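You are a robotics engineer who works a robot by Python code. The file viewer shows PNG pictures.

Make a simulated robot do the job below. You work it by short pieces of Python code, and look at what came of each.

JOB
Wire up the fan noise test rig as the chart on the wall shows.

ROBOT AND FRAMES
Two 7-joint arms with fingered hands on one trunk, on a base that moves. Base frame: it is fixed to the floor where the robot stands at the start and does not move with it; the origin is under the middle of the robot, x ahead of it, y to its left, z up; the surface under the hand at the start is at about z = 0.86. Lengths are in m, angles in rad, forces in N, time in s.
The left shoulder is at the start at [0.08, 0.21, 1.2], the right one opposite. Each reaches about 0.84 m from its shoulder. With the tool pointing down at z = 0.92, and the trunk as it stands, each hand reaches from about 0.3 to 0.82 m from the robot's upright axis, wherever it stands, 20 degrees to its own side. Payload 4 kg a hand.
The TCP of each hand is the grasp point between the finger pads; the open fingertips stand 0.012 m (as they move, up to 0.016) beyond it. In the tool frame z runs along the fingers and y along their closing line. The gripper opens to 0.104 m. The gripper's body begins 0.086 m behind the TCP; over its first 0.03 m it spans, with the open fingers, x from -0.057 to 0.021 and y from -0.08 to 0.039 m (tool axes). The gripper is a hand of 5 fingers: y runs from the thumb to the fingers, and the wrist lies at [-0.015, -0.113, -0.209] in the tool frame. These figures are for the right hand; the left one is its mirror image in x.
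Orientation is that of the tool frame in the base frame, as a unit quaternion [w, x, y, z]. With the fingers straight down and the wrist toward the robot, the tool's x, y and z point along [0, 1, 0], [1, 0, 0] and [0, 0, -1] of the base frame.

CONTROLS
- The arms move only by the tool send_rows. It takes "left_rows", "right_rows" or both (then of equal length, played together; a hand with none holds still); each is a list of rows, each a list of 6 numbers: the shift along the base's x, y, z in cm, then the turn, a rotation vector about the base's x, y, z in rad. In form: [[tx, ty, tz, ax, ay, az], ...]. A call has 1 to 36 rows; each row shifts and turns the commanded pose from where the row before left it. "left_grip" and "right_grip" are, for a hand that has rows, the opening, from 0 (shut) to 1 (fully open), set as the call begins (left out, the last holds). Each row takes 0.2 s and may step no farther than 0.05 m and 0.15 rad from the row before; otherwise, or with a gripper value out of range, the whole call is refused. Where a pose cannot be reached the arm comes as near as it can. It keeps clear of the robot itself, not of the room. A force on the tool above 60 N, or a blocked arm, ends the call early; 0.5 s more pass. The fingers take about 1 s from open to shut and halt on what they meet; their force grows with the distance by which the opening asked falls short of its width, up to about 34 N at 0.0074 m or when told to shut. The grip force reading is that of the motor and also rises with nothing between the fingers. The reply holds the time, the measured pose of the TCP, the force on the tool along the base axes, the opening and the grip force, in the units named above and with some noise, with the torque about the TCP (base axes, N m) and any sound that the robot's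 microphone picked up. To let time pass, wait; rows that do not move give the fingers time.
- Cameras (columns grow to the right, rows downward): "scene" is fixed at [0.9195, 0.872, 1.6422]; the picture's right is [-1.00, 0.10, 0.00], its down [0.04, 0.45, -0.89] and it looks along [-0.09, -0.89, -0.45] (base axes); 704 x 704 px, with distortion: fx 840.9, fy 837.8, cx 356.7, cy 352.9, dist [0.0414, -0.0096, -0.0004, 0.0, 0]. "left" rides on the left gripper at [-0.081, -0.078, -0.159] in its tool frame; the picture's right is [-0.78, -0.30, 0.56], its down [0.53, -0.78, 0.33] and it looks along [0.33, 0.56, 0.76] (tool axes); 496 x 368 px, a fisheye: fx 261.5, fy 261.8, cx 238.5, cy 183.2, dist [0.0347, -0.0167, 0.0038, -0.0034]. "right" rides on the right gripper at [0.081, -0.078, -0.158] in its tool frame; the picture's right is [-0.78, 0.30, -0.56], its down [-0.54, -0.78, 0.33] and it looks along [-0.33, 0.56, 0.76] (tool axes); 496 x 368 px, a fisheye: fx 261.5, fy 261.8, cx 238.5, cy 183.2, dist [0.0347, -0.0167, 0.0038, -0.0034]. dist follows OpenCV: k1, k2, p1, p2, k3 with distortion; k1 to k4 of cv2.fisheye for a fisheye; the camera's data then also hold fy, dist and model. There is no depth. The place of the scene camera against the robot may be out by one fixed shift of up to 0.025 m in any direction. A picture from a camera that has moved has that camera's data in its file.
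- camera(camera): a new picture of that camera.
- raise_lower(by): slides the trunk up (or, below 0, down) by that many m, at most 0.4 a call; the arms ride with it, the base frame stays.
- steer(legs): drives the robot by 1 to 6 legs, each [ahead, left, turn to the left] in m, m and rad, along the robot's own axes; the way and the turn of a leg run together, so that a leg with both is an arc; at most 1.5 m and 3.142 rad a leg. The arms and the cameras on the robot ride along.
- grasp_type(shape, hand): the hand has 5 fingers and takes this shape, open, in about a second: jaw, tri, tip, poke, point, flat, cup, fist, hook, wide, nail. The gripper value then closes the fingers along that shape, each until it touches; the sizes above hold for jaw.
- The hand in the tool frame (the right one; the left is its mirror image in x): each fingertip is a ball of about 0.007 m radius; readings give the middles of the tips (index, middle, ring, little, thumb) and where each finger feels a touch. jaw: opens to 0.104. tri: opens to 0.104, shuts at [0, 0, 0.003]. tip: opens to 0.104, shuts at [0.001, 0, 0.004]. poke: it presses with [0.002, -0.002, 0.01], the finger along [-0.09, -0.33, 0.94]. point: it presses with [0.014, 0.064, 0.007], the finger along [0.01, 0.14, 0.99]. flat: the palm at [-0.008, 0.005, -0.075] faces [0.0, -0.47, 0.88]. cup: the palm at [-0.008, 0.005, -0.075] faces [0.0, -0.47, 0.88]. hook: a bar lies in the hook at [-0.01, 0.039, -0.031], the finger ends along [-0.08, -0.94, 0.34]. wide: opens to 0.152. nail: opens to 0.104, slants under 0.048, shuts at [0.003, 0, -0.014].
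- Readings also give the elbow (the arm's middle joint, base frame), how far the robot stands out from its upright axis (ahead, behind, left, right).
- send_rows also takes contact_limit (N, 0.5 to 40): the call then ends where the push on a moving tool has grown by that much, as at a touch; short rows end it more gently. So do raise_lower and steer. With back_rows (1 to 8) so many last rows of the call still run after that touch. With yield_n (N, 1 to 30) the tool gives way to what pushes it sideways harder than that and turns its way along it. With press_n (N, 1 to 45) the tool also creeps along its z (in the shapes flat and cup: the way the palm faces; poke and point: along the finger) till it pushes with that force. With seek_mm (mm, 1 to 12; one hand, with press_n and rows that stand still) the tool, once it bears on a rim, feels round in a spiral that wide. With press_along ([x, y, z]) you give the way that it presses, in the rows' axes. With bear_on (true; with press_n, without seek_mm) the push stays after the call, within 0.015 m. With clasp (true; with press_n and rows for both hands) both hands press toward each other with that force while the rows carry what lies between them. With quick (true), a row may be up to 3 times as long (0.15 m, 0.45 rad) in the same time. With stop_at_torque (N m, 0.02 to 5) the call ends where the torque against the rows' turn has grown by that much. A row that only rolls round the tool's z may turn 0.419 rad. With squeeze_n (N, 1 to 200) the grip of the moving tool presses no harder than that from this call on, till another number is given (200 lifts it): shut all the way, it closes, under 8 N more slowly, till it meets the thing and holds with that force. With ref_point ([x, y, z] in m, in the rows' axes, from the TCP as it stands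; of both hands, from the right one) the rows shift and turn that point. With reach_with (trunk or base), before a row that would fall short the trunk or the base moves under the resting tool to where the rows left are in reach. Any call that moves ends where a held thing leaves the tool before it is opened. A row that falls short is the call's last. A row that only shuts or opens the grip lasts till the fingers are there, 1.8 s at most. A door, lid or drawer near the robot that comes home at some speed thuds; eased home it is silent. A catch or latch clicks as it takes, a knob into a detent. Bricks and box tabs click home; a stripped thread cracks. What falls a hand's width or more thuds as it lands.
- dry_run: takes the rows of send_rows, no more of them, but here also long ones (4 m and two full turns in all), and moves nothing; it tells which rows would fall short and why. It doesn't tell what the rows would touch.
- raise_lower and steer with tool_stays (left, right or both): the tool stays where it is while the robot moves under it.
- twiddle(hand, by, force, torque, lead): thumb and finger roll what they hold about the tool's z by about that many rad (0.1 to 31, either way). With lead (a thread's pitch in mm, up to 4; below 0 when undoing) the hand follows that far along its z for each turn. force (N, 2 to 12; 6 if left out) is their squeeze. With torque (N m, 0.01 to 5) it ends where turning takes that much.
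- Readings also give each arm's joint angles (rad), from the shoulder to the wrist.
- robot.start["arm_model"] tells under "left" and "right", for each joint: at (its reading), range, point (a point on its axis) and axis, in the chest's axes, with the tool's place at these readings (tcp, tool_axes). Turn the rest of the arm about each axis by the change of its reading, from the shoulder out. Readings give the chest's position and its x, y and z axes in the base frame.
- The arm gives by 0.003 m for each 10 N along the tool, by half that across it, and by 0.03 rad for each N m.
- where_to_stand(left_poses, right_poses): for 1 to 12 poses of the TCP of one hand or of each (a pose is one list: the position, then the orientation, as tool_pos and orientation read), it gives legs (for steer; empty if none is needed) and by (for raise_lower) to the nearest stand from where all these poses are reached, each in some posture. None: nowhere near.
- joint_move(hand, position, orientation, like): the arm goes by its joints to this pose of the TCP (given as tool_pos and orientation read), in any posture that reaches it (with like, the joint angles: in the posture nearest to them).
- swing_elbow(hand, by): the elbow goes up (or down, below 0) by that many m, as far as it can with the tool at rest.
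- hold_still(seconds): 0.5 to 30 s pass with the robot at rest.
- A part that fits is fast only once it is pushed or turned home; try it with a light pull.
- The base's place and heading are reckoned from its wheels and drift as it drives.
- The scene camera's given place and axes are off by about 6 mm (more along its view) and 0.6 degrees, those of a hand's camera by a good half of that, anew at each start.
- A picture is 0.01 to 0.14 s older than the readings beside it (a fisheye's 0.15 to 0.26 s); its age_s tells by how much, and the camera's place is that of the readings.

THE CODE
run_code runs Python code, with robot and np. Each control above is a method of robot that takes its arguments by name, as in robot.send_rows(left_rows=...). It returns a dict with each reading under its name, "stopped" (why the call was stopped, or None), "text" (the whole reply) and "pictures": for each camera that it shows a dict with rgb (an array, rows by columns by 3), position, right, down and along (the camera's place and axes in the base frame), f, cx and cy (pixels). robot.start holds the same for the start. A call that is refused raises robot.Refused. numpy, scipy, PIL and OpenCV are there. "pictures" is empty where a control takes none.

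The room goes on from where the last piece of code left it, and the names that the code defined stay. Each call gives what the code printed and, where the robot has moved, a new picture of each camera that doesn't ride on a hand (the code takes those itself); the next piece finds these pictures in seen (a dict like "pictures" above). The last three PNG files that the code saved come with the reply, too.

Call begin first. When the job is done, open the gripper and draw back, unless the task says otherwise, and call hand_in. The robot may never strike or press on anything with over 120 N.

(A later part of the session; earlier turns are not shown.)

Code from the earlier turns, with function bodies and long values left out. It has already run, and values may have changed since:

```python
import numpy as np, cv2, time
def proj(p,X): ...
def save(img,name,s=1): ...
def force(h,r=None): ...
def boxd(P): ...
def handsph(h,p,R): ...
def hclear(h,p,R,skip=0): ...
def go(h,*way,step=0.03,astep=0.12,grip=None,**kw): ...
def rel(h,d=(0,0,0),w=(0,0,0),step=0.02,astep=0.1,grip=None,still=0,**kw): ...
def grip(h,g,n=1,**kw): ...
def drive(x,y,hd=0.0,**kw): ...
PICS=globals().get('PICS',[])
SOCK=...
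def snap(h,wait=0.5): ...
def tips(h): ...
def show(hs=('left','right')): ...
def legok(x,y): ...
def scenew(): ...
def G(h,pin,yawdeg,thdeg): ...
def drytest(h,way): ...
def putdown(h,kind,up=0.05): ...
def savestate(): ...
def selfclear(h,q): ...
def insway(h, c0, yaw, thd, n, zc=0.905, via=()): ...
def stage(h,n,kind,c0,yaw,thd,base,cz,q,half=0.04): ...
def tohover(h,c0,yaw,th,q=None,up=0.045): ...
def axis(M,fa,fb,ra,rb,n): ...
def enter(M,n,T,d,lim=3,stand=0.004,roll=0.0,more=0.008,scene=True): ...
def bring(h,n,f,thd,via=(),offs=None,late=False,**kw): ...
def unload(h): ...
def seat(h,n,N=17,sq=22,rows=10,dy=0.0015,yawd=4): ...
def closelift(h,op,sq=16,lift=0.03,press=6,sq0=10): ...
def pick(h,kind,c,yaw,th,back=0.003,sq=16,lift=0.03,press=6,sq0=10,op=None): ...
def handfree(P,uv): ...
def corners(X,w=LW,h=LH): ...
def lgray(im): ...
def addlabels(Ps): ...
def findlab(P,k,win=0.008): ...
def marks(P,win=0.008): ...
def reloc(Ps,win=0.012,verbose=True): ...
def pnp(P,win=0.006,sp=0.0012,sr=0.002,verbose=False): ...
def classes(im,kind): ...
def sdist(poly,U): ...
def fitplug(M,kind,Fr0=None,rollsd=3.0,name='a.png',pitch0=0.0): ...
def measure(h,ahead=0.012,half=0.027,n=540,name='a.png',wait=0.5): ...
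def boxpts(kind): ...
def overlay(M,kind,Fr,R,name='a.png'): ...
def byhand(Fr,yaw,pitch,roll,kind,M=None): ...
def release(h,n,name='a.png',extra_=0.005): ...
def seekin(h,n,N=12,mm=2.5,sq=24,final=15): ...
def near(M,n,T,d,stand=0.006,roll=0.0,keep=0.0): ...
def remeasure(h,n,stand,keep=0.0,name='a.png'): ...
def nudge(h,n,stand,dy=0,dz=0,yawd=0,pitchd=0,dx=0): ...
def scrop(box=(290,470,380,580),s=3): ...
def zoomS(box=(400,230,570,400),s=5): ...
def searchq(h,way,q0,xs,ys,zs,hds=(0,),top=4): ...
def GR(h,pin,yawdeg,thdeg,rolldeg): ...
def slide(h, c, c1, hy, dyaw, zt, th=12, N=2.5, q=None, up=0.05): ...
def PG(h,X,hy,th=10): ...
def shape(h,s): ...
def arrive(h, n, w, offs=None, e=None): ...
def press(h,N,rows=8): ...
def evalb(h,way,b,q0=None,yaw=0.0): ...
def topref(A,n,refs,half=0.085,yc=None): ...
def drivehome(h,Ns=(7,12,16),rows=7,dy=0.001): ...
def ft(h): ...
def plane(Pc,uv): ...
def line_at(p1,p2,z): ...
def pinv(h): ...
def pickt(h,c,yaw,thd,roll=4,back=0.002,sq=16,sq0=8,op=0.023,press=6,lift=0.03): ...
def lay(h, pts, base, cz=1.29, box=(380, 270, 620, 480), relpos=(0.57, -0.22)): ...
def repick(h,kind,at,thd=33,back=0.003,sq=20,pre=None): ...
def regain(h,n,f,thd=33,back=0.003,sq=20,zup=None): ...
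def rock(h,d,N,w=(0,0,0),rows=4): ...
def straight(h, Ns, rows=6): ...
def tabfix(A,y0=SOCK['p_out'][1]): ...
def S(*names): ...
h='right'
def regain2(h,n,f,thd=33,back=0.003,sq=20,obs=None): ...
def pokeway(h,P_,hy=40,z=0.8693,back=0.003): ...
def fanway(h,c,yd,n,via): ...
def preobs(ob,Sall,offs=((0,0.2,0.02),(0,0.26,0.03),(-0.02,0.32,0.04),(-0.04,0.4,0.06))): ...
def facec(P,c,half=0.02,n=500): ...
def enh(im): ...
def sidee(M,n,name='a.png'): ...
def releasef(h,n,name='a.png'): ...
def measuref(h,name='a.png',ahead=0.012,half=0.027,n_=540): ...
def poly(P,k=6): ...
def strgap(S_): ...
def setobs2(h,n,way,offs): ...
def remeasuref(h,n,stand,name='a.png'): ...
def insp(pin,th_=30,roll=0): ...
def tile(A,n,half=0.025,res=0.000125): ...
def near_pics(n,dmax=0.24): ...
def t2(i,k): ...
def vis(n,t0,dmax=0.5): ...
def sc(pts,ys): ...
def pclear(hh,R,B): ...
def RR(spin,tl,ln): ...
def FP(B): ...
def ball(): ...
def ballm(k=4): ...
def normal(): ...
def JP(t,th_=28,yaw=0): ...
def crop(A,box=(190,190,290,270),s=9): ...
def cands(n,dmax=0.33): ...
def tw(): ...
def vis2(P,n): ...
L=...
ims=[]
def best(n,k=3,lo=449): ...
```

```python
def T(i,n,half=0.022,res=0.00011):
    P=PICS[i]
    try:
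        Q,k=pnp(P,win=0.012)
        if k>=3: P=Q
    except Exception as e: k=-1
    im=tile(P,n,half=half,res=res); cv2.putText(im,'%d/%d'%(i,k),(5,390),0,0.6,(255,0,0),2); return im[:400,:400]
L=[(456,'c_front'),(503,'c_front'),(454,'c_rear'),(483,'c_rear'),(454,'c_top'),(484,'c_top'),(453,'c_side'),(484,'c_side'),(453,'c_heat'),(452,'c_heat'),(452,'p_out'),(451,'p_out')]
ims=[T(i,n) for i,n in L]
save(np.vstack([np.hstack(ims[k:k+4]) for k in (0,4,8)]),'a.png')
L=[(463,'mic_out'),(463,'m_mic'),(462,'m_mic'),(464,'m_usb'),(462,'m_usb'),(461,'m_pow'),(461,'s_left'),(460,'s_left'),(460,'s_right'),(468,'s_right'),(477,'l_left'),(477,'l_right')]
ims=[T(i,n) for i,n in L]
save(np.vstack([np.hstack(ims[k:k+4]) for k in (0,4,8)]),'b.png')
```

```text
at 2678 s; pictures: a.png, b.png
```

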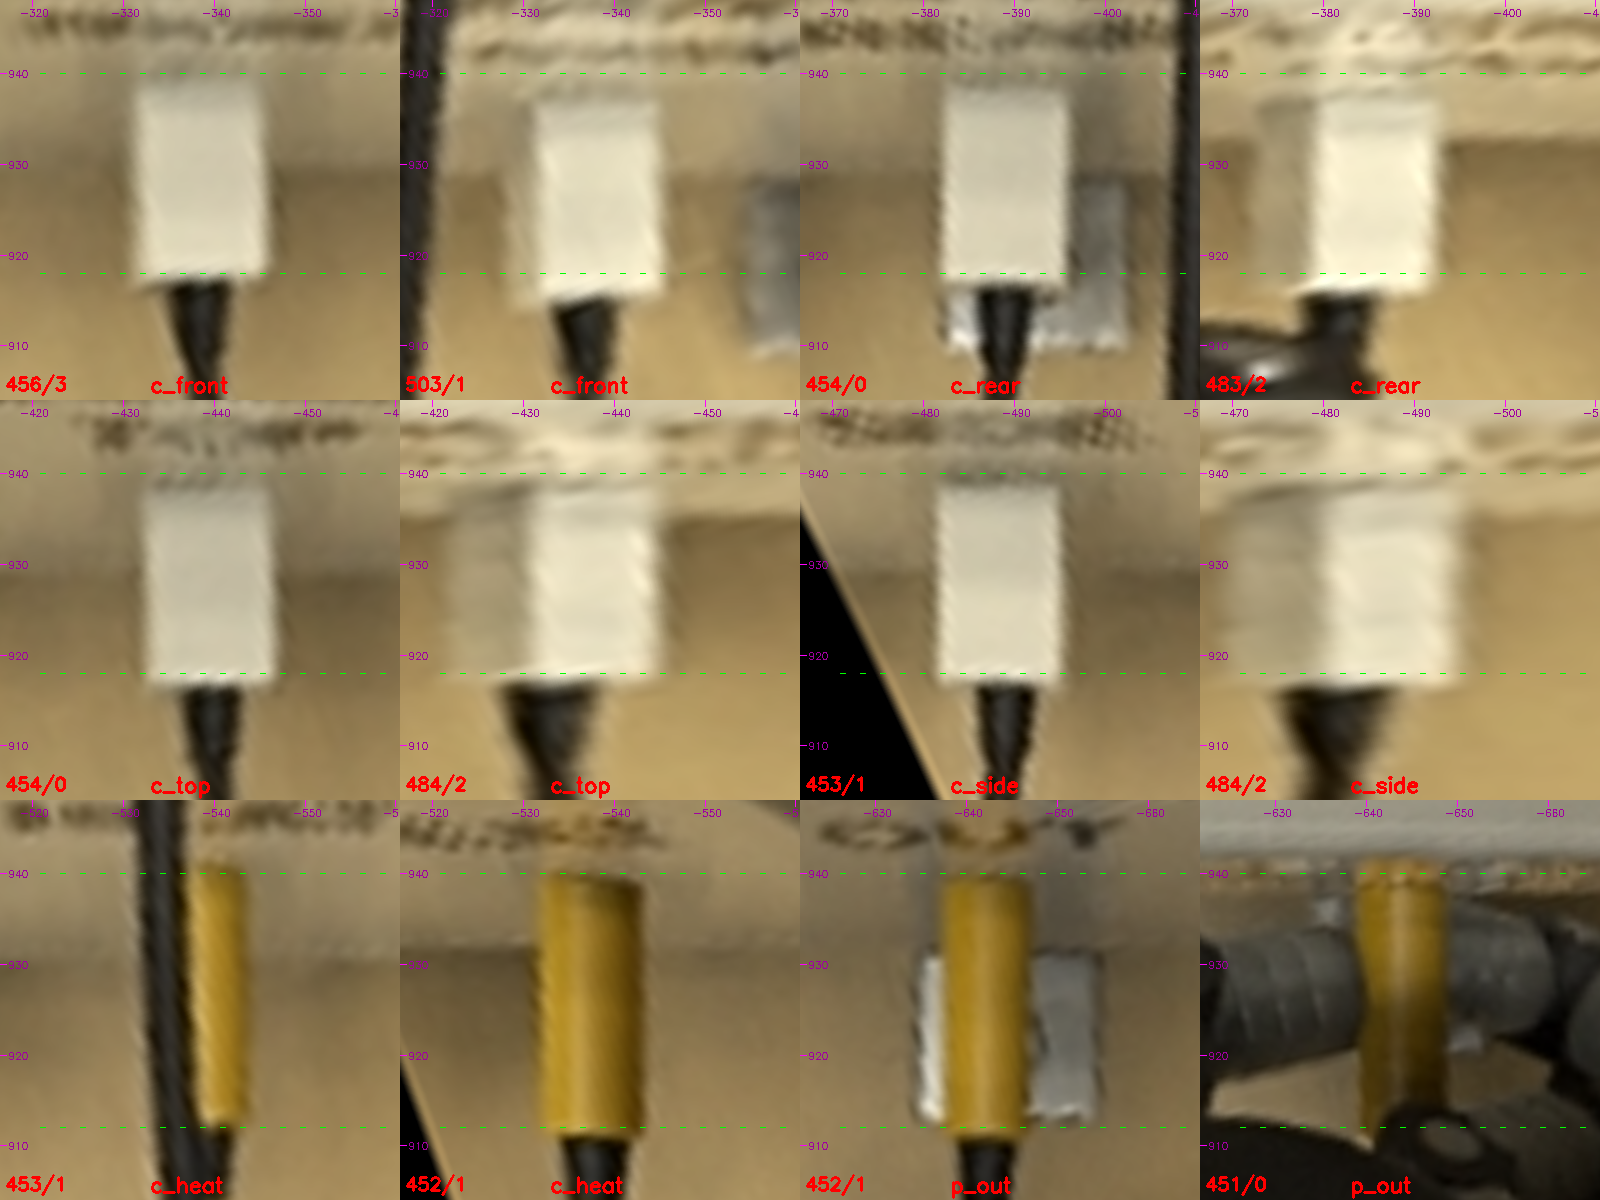

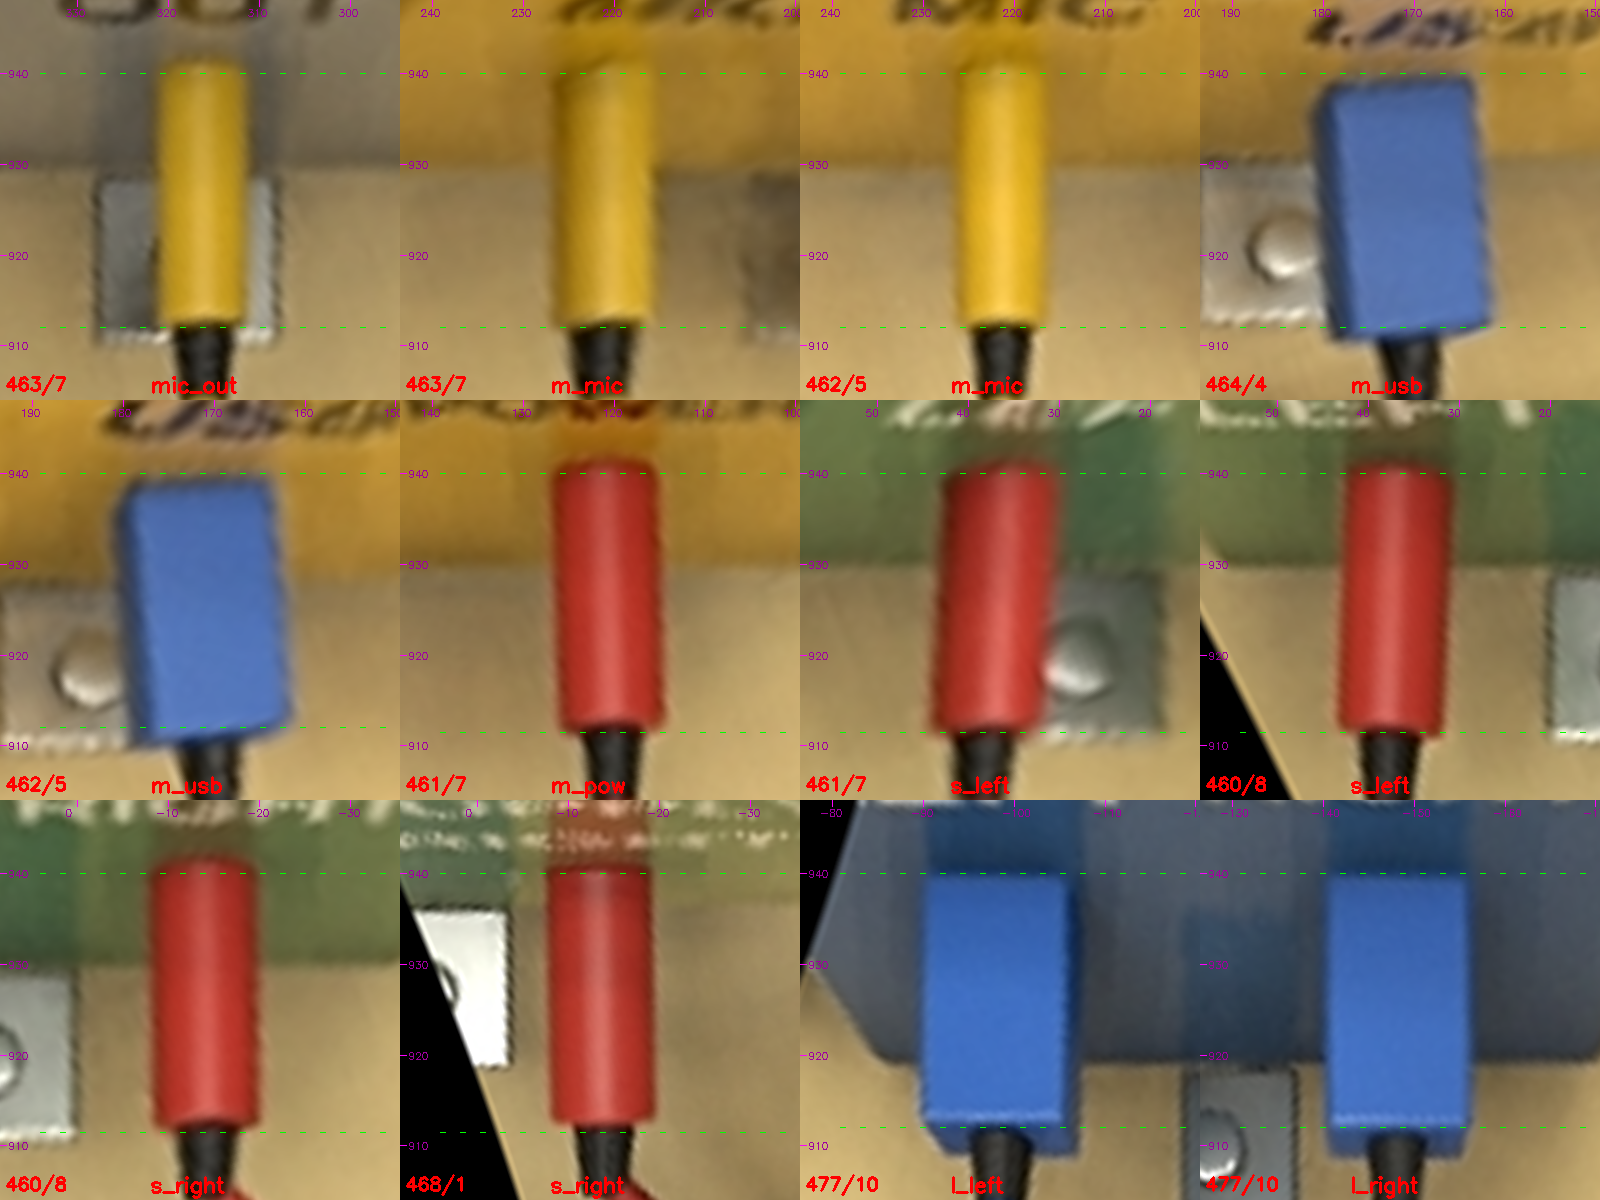

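```python
for i in (443,405,430,416):
    P=PICS[i]; p,R=P['tool']['right']; r=P['r']; t=np.array(r['right_fingertips']); c=p+R@((t[0]+t[4])/2)
    print(i,'tcp',p.round(4),'pinch',c.round(4),'z',R[:,2].round(3),'y',R[:,1].round(3),'cam',np.round(P['position'],3),r['right_opening'],r['right_grip_force'],r['right_shape'],r['chest position'],r['robot x, y, heading'])
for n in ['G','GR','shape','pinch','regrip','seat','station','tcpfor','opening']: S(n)
```

```text
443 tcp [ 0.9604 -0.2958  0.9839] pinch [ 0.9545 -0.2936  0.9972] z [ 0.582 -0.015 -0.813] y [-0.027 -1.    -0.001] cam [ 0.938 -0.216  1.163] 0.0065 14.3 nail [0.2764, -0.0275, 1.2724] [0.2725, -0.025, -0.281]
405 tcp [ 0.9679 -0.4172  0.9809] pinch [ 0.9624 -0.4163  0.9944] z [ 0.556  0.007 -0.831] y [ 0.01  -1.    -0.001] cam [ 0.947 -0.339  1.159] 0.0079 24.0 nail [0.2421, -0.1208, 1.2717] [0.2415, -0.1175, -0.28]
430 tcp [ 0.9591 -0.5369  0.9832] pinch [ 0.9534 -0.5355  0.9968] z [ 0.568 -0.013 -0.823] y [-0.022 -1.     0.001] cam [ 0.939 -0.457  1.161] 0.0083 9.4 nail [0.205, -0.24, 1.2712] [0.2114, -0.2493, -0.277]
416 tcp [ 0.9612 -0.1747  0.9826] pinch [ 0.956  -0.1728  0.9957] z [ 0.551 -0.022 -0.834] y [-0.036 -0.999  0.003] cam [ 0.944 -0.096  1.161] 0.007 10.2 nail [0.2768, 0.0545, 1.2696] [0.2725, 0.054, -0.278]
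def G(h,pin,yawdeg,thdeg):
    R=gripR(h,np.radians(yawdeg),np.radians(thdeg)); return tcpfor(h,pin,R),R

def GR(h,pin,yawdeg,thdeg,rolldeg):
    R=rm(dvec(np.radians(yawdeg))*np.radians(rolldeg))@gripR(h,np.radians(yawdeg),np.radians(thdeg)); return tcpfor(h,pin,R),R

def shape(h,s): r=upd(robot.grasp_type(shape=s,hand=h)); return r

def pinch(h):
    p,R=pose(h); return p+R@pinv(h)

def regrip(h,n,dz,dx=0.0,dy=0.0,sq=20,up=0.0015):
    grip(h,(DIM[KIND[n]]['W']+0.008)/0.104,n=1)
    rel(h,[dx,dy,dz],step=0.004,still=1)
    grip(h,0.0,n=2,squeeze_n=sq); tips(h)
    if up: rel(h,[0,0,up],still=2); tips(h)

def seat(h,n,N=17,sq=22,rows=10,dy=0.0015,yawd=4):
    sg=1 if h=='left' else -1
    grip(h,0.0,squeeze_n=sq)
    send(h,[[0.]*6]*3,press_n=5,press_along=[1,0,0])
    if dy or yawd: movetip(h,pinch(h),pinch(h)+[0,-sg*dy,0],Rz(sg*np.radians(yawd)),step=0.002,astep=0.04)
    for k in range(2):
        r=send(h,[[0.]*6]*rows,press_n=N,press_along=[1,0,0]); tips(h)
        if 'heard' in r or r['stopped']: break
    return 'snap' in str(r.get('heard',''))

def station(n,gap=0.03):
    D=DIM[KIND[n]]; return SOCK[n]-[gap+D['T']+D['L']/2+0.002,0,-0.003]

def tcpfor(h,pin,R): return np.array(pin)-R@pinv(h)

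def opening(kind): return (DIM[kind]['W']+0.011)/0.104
at 2678 s; pictures: none, as the robot has not moved
```

```python
go(h,JP((0.815,-0.295,1.08)),step=0.02)
shape(h,'nail'); grip(h,0.025/0.104,n=3); show(h); print(ft(h))
n='brown'; y=SOCK[n][1]
way=[G(h,[0.858,y,1.05],0,33),G(h,[0.915,y,1.025],0,33)]
for w in way+[G(h,[0.938,y,1.01],0,33),G(h,[0.958,y,0.995],0,33),G(h,[0.964,y,0.995],0,33)]: print(round(hclear(h,*w,skip=7),4))
print(drytest(h,way+[G(h,[0.964,y,0.995],0,33)]))
r=go(h,*way,step=0.02); show(h); A=snap(h,0.7); Q,k=pnp(A,win=0.012); print(k,np.round((np.array(Q['position'])-A['position'])*1000,1))
save(A['rgb'],'a.png',2); save(np.hstack([tile(A,n),tile(Q,n)]),'b.png',1.5)
```

```text
t 2682.9 base [0.2354 0.0481 0.0026] cz 1.2499
  right [ 0.8144 -0.2944  1.0805] z [ 0.47 -0.   -0.88] F [ 0.1 -0.1  0.1] op 0.0248 q [ 0.    0.79  0.09  1.62 -0.69 -1.78  1.29]
[[2.4, 19.7, -14.1], [-8.9, -3.9, -46.8], [-24.8, -6.8, -55.4], [-37.5, -7.7, -60.8], [2.1, -19.8, -15.1]]
0.1082
0.0496
0.024
0.0027
0.002
True
t 2684.9 base [0.2354 0.0481 0.0026] cz 1.2503
  right [ 0.9207 -0.297   1.0096] z [ 0.54  0.   -0.84] F [0.8 0.3 0.3] op 0.0248 q [ 0.    0.85  0.1   1.15 -0.68 -1.4   1.59]
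0 [0. 0. 0.]
at 2686 s; pictures: scene, a.png, b.png
```

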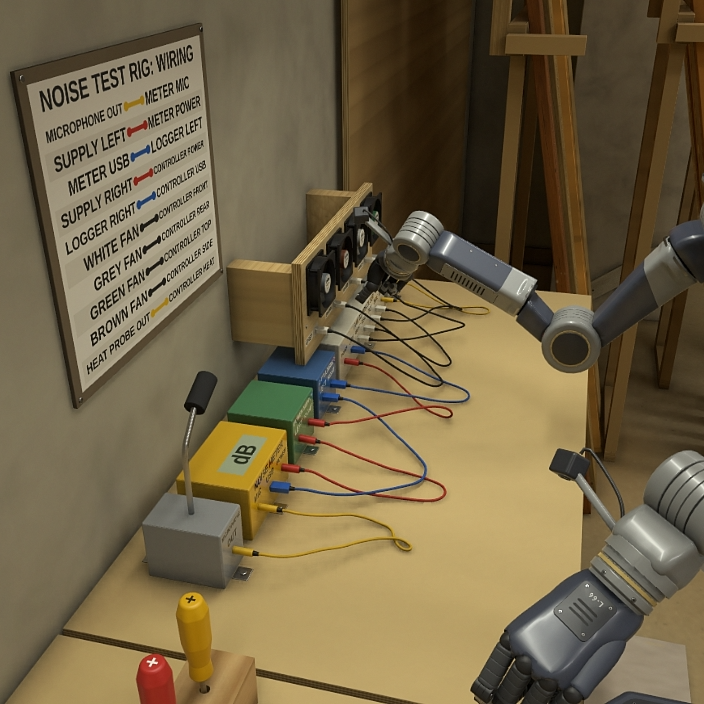

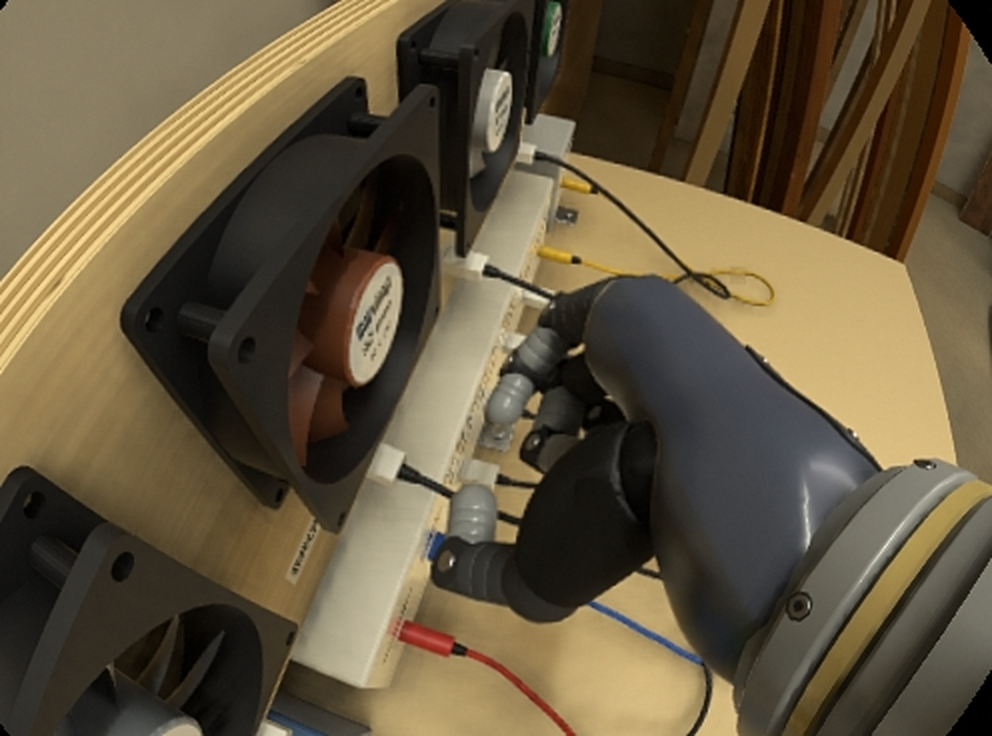

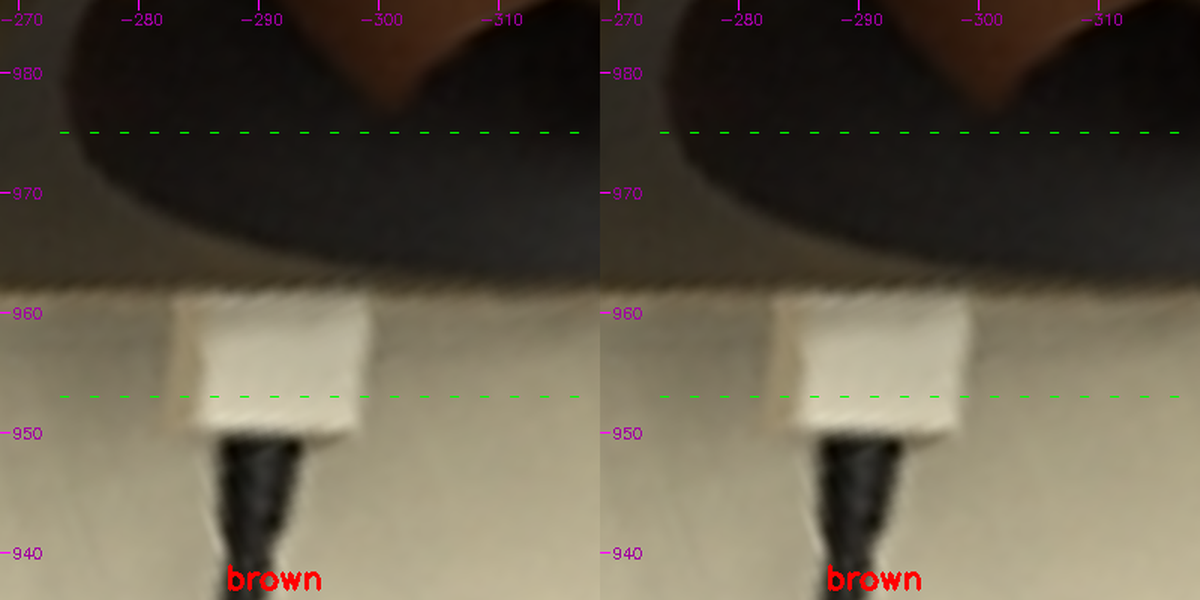

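```python
y=-0.2928
P_,r_=handsph(h,*G(h,[0.958,y,0.995],0,33)); d=boxd(P_)-r_; print([(i,P_[i].round(3).tolist(),r_[i],round(d[i],4)) for i in np.argsort(d)[:6]])
r=go(h,G(h,[0.940,y,1.008],0,33),G(h,[0.9575,y,0.9945],0,33),step=0.005,contact_limit=2.0); tips(h)
A=snap(h,0.5); save(A['rgb'],'a.png',2); save(tile(A,n),'b.png',1.5)
```

```text
[(np.int64(3), [0.936, -0.255, 1.023], np.float64(0.018), np.float64(0.0027)), (np.int64(13), [0.945, -0.217, 1.158], np.float64(0.025), np.float64(0.0027)), (np.int64(2), [0.939, -0.335, 1.019], np.float64(0.016), np.float64(0.0065)), (np.int64(1), [0.952, -0.27, 0.998], np.float64(0.014), np.float64(0.0085)), (np.int64(0), [0.952, -0.315, 0.998], np.float64(0.014), np.float64(0.0085)), (np.int64(7), [0.919, -0.32, 1.059], np.float64(0.018), np.float64(0.0134))]
   touch None op 0.0248 gf 0.1 F [0.1 0.4 0.2] pinch [ 0.9584 -0.2919  0.9945]
at 2689 s; pictures: scene, a.png, b.png
```

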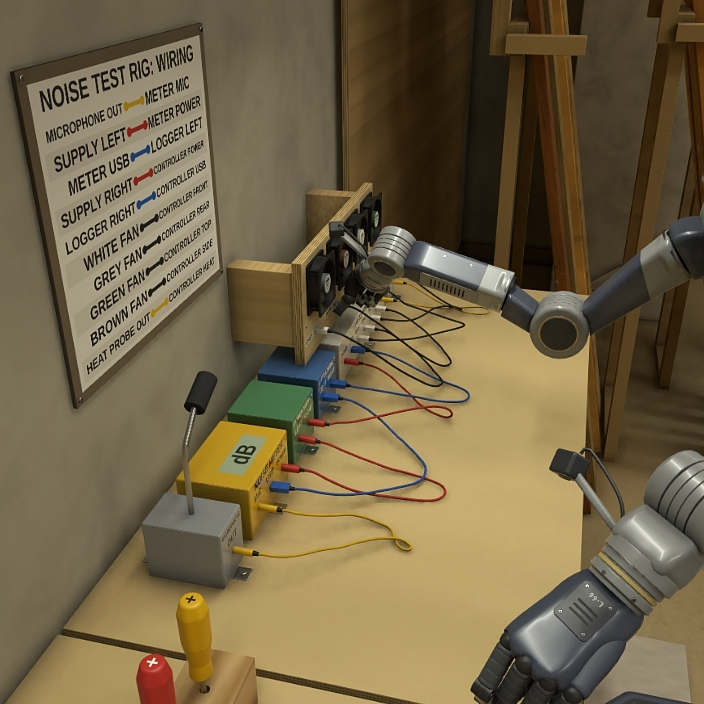

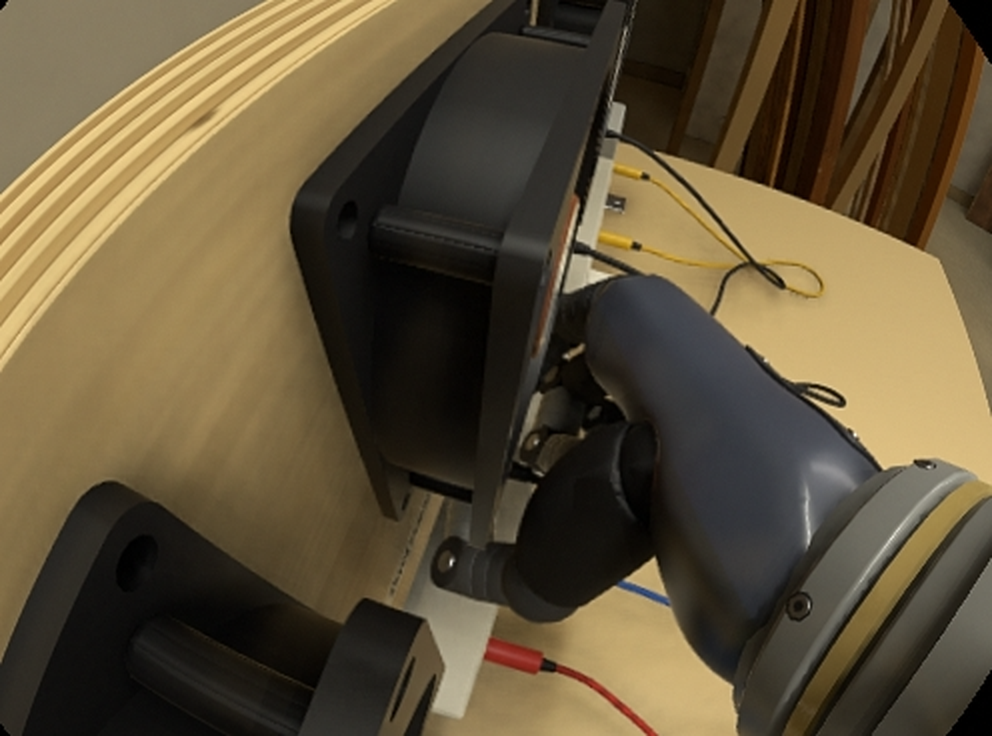

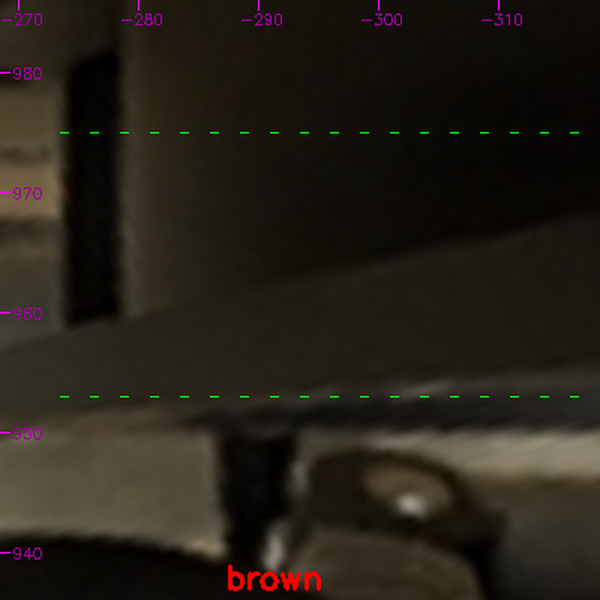

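```python
rel(h,[0,-0.0005,-0.002],step=0.003,still=1,contact_limit=2.0); tips(h)
grip(h,0.0,n=4,squeeze_n=20); tips(h)
rel(h,[0,0,0.001],still=3); tips(h)
ok=straight(h,(5,9,12)); print(ok); show(h)
```

```text
touch None op 0.0248 gf 0.1 F [-0.1 -0.4 -0.9] pinch [ 0.9582 -0.2924  0.9936] 
   touch [(1.7, 6.1, -9.6), None, None, None, (2.3, -8.1, -11.3)] op 0.0084 gf 20.0 F [-0.6 -0.6 -0.1] pinch [ 0.9579 -0.2931  0.9929] 
   touch [(2.3, 6.3, -9.4), None, None, None, (1.5, -7.2, -11.5)] op 0.0083 gf 20.4 F [-1.4 -0.7 -0.2] pinch [ 0.958  -0.2929  0.9931] 
   N 5 moved [ 0.4 -0.   0. ]
   touch [(0.7, 5.3, -9.7), None, None, None, (2.4, -8.4, -11.2)] op 0.0083 gf 20.1 F [-4.2 -0.1  0.2] pinch [ 0.9583 -0.2929  0.9931] 
   N 9 moved [ 1.3 -0.2 -0.5]
   touch [(2.5, 6.0, -11.3), None, None, None, (1.2, -8.0, -11.9)] op 0.0084 gf 20.1 F [-6.7 -0.1  0.1] pinch [ 0.9596 -0.2931  0.9926] 
   N 12 moved [ 1.2 -1.4  1.1]
   touch [(2.8, 6.4, -9.6), None, None, None, (0.8, -8.6, -12.3)] op 0.0084 gf 19.8 F [-10.   -0.1  -0. ] pinch [ 0.9608 -0.2945  0.9937] 
False
t 2696.6 base [0.2354 0.0481 0.0026] cz 1.2504
  right [ 0.9662 -0.2965  0.9799] z [ 0.54 -0.   -0.84] F [-10.   -0.1  -0. ] op 0.0084 q [ 0.01  0.97  0.09  0.82 -0.72 -1.24  1.73]
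at 2697 s; pictures: scene
```

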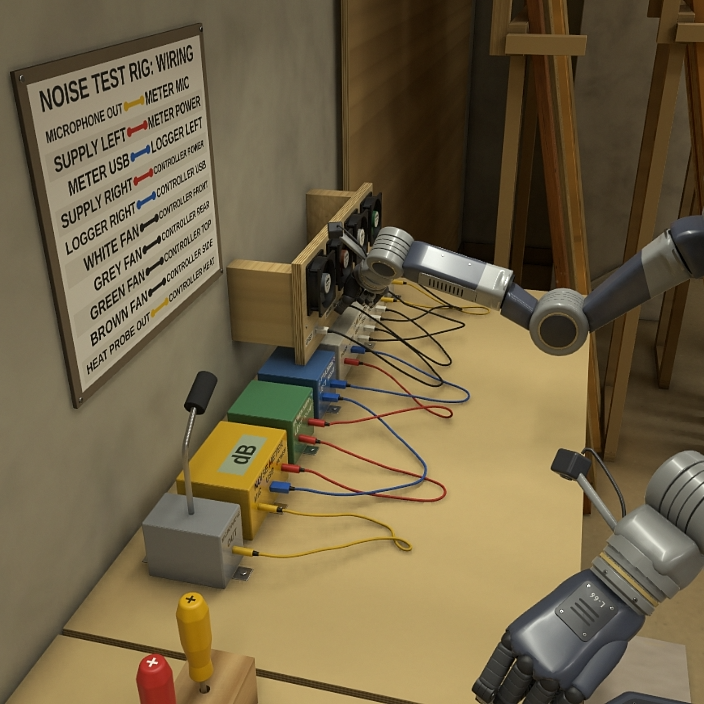

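```python
press(h,14,6); rock(h,[0,0,0.001],14,rows=5)
def soft_release():
    for k in range(8):
        F=force(h)
        if F[0]>-3.0: break
        rel(h,[max(F[0]*0.00035,-0.003),0,0],step=0.003,still=3)
    tips(h)
    grip(h,0.025/0.104,n=3); tips(h)
    rel(h,[-0.018,0,0.014],step=0.005,contact_limit=2.5); rel(h,[-0.045,0,0.022],step=0.01); tips(h)
soft_release()
A=snap(h,0.7); save(A['rgb'],'a.png',2); save(np.hstack([tile(PICS[481],n,half=0.02,res=0.0001),tile(A,n,half=0.02,res=0.0001)]),'b.png',1.5)
```

```text
N 14 moved [ 0.6  0.8 -0.8]
   touch [(2.6, 5.5, -9.9), None, None, None, (0.9, -7.9, -11.6)] op 0.0084 gf 19.7 F [-13.2   0.5   0.1] pinch [ 0.9614 -0.2937  0.9929] 
   rock [0, 0, 0.001] moved [0.1 0.  0.2]
   touch [(1.5, 5.8, -10.6), None, None, None, (1.1, -8.5, -11.7)] op 0.0082 gf 19.7 F [-14.1  -0.1  -0.7] pinch [ 0.9616 -0.2937  0.9931] 
   touch [(3.1, 5.6, -11.1), None, None, None, (2.1, -7.9, -11.5)] op 0.008 gf 20.2 F [-2.7 -1.7 -0.2] pinch [ 0.9614 -0.2925  0.9955] 
   touch None op 0.0252 gf 0.2 F [-0.5 -0.5 -0.5] pinch [ 0.9612 -0.292   0.9944] 
   touch None op 0.0252 gf 0.1 F [-0.4  0.2  1.2] pinch [ 0.8967 -0.2914  1.0317]
at 2707 s; pictures: scene, a.png, b.png
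```

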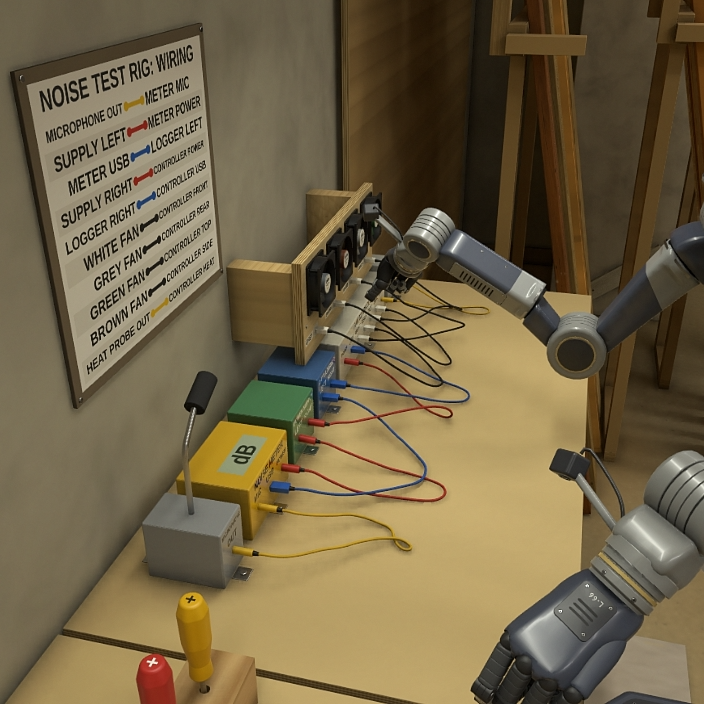

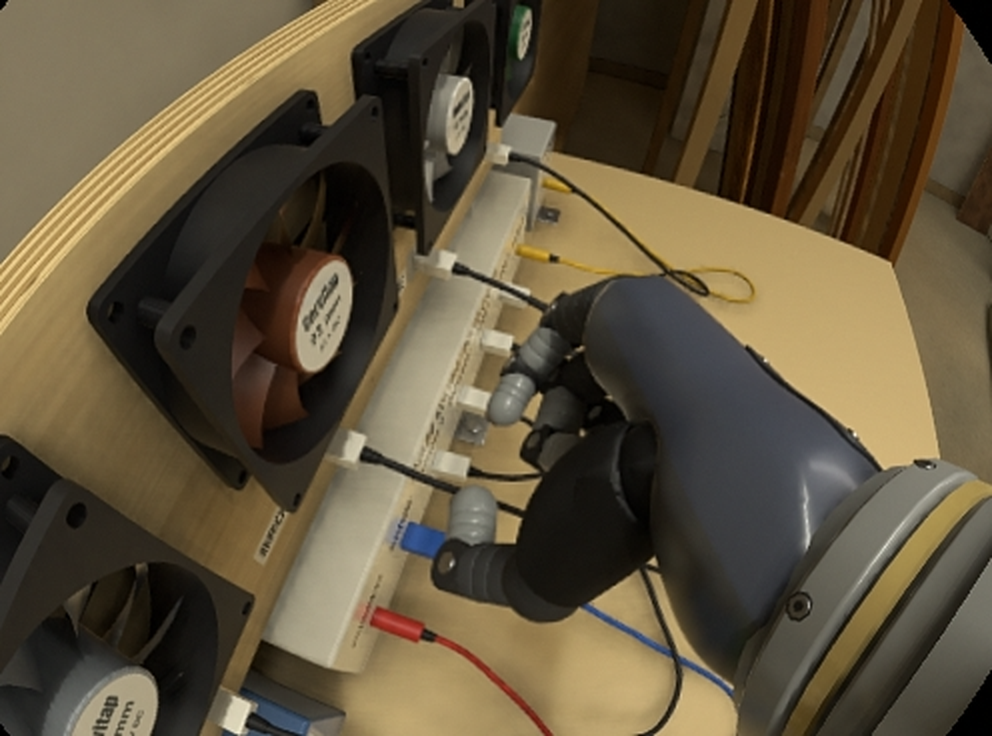

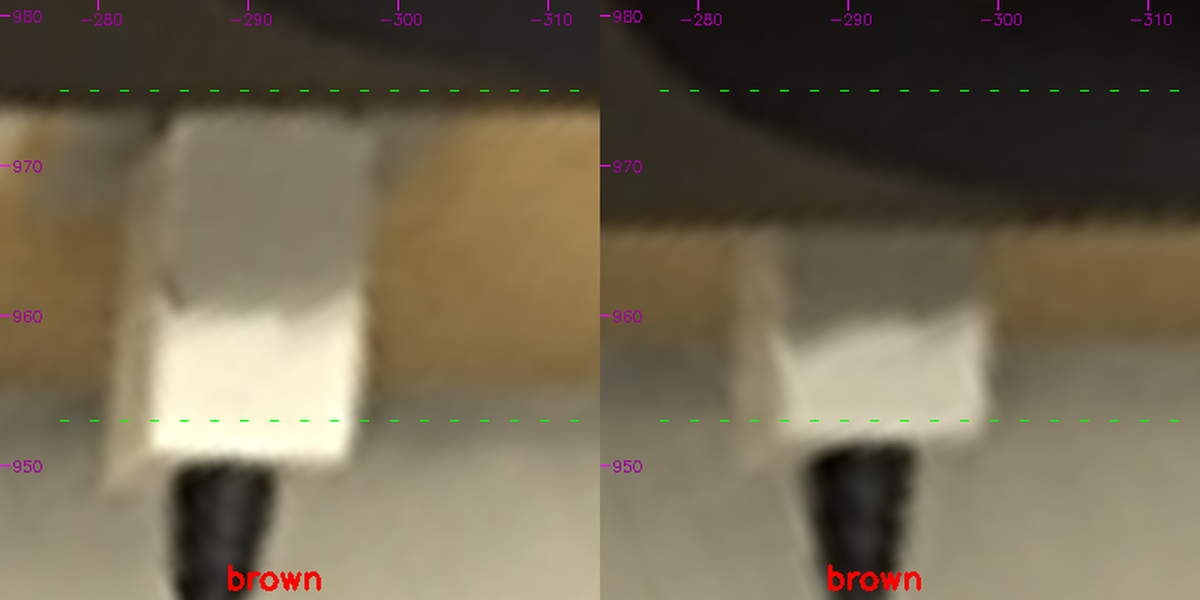

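```python
n='white'; y=SOCK[n][1]
go(h,G(h,[0.865,-0.2935,1.055],0,33),step=0.02)
print(legok(0.24,-0.06) if 'legok' in globals() else None)
r=drive(0.2354,-0.065); show()
way=[G(h,[0.865,y,1.05],0,33),G(h,[0.905,y,1.028],0,33)]
print(drytest(h,way+[G(h,[0.964,y,0.993],0,33)]))
r=go(h,*way,step=0.02); show(h); A=snap(h,0.7); Q,k=pnp(A,win=0.012); print(k,np.round((np.array(Q['position'])-A['position'])*1000,1))
save(A['rgb'],'a.png',2); save(np.hstack([tile(A,n),tile(A,'c_rear'),tile(A,'c_front'),tile(A,'brown')]),'b.png',1)
```

```text
True
t 2709.4 base [ 0.2337 -0.0627  0.0016] cz 1.2494
  left [0.5688 0.4724 1.0394] z [ 0.32 -0.01 -0.95] F [-0.2 -0.8 -0.3] op 0.0215 q [ 1.56  0.44 -0.49  2.1   0.44 -1.6   0.27]
  right [ 0.87   -0.409   1.0407] z [ 0.54 -0.   -0.84] F [-0.4 -0.6 -0.7] op 0.0252 q [-0.01  0.77  0.11  1.42 -0.67 -1.54  1.47]
True
t 2710.6 base [ 0.2336 -0.0625  0.0016] cz 1.2494
  right [ 0.9111 -0.4159  1.0142] z [ 0.54 -0.   -0.84] F [-0.5  0.4  0.2] op 0.0252 q [ 0.01  0.83  0.11  1.2  -0.68 -1.41  1.56]
0 [0. 0. 0.]
at 2711 s; pictures: scene, a.png, b.png
```

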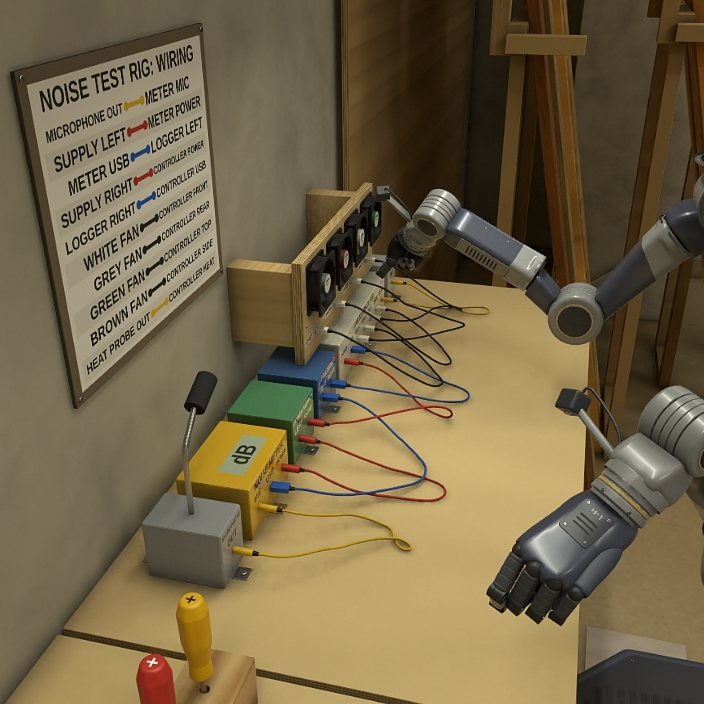

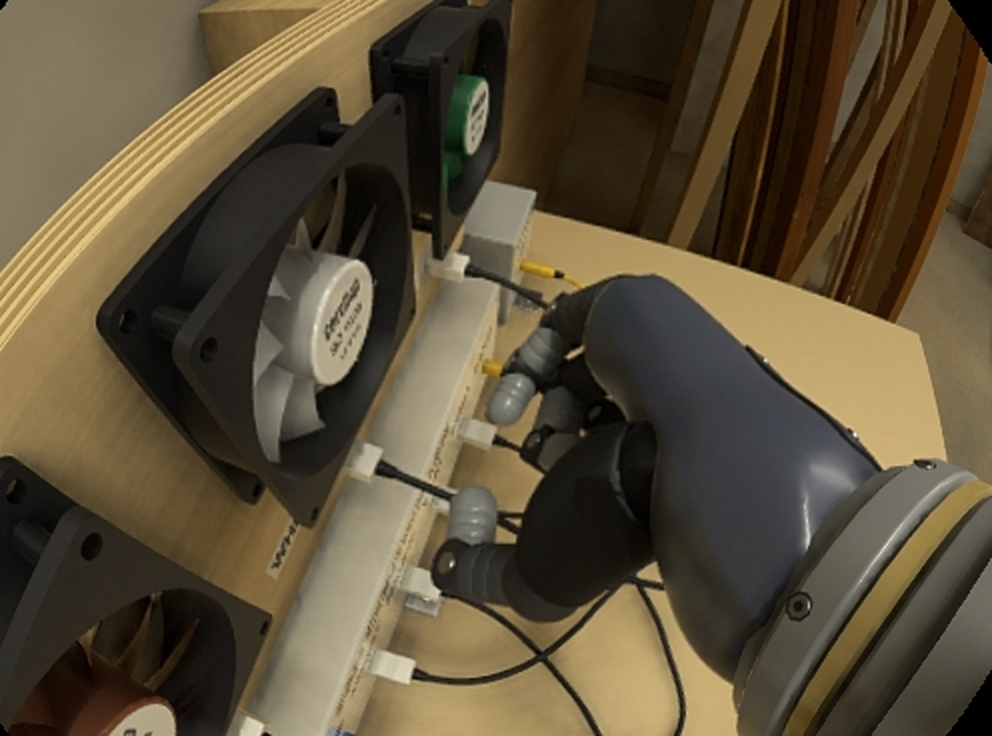

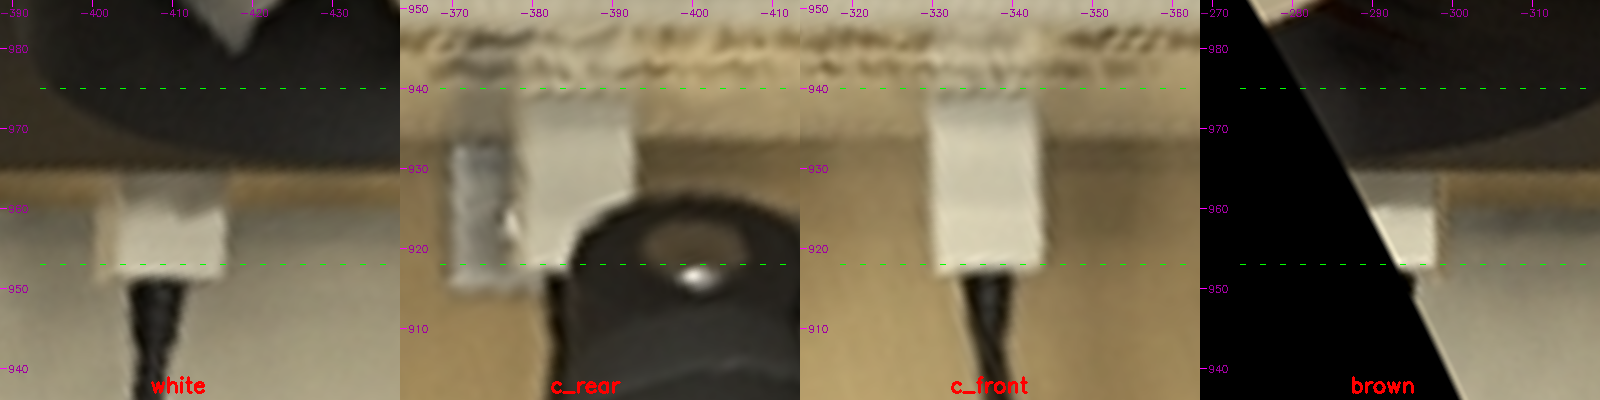

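```python
y=-0.4112
r=go(h,G(h,[0.925,y,1.017],0,33),step=0.01)
r=go(h,G(h,[0.940,y,1.008],0,33),G(h,[0.958,y,0.9935],0,33),step=0.005,contact_limit=2.0); tips(h)
if not r['stopped']:
    grip(h,0.0,n=4,squeeze_n=20); tips(h)
    rel(h,[0,0,0.001],still=3); tips(h)
show(h)
```

```text
touch None op 0.0252 gf 0.1 F [0.3 0.3 0.1] pinch [ 0.9586 -0.4105  0.9931] 
   touch [(2.6, 5.8, -10.4), None, None, None, (2.2, -8.6, -11.9)] op 0.0084 gf 20.5 F [ 0.  -0.8  0.1] pinch [ 0.9584 -0.4106  0.9933] 
   touch [(2.8, 6.5, -10.7), None, None, None, (2.5, -8.2, -11.1)] op 0.0084 gf 20.6 F [-0.1 -0.9  0.2] pinch [ 0.9584 -0.4106  0.9933] 
t 2717.6 base [ 0.2336 -0.0625  0.0016] cz 1.2494
  right [ 0.9638 -0.4125  0.9795] z [ 0.55  0.   -0.84] F [-0.1 -0.9  0.2] op 0.0084 q [ 0.02  0.95  0.1   0.86 -0.71 -1.24  1.7 ]
at 2718 s; pictures: scene
```

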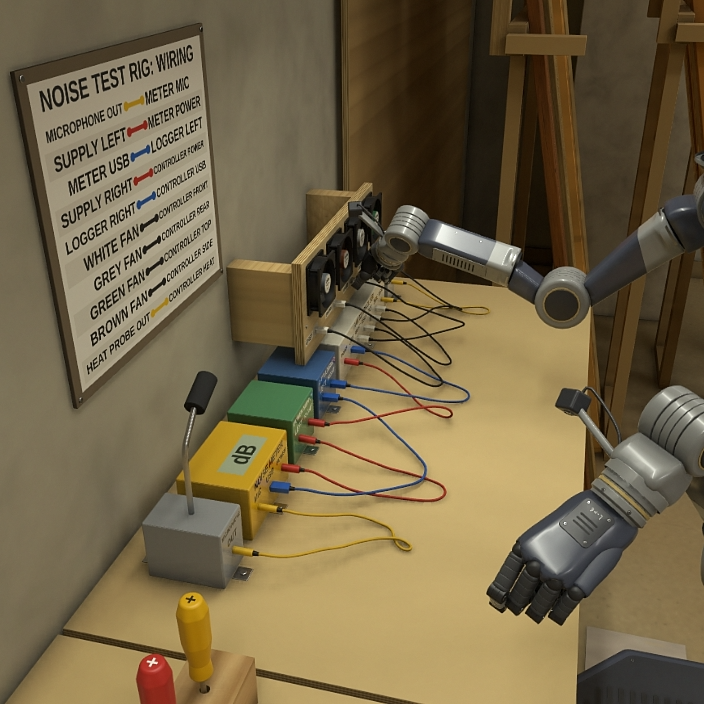

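```python
rel(h,[0,-0.0005,0],still=2)
ok=straight(h,(5,9,12)); press(h,14,6); rock(h,[0,0,0.0007],14,rows=5)
A0=A
soft_release()
A=snap(h,0.7); save(A['rgb'],'a.png',2); save(np.hstack([tile(A0,n,half=0.02,res=0.0001),tile(A,n,half=0.02,res=0.0001)]),'b.png',1.5)
```

```text
N 5 moved [ 0.2 -0.1  0. ]
   touch [(2.2, 6.3, -9.6), None, None, None, (2.1, -8.3, -11.7)] op 0.0074 gf 20.3 F [-4.4  0.5 -1.1] pinch [ 0.9585 -0.4112  0.9936] 
   N 9 moved [ 0.4 -0.2 -0.2]
   touch [(2.7, 6.6, -10.3), None, None, None, (3.0, -8.2, -11.0)] op 0.0074 gf 20.4 F [-7.7  1.2 -1. ] pinch [ 0.9589 -0.4114  0.9934] 
   rock [0.0, 0.0006, 0.0] moved [ 0.3 -0.4  0.9]
   touch [(2.3, 5.6, -10.3), None, None, None, (3.6, -7.5, -11.4)] op 0.0074 gf 19.9 F [-8.4  0.  -0.5] pinch [ 0.9592 -0.4118  0.9943] 
   N 12 moved [ 0.5 -0.3 -0.1]
   touch [(1.5, 6.4, -10.0), None, None, None, (1.9, -8.1, -10.4)] op 0.0081 gf 20.1 F [-10.4   0.2  -0.8] pinch [ 0.9597 -0.4122  0.9942] 
   N 14 moved [ 0.  -1.1 -0.6]
   touch [(2.4, 5.7, -9.6), None, None, None, (1.6, -8.2, -10.4)] op 0.0082 gf 20.2 F [-13.7   1.   -0.7] pinch [ 0.9597 -0.4133  0.9936] 
   rock [0, 0, 0.0007] moved [ 0.3 -0.1  0.1]
   touch [(0.4, 5.7, -9.5), None, None, None, (1.7, -8.3, -11.3)] op 0.008 gf 20.0 F [-13.8   0.   -1.4] pinch [ 0.96   -0.4134  0.9937] 
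   touch [(2.0, 4.7, -9.6), None, None, None, (3.2, -9.2, -12.1)] op 0.0078 gf 19.7 F [-2.4 -1.1  0.4] pinch [ 0.9587 -0.4108  0.9935] 
   touch None op 0.0249 gf 0.1 F [-0.6 -0.6 -0.6] pinch [ 0.9597 -0.4125  0.9963] 
   touch None op 0.0249 gf 0.1 F [1.2 0.3 0. ] pinch [ 0.8961 -0.4117  1.0305]
at 2734 s; pictures: scene, a.png, b.png
```

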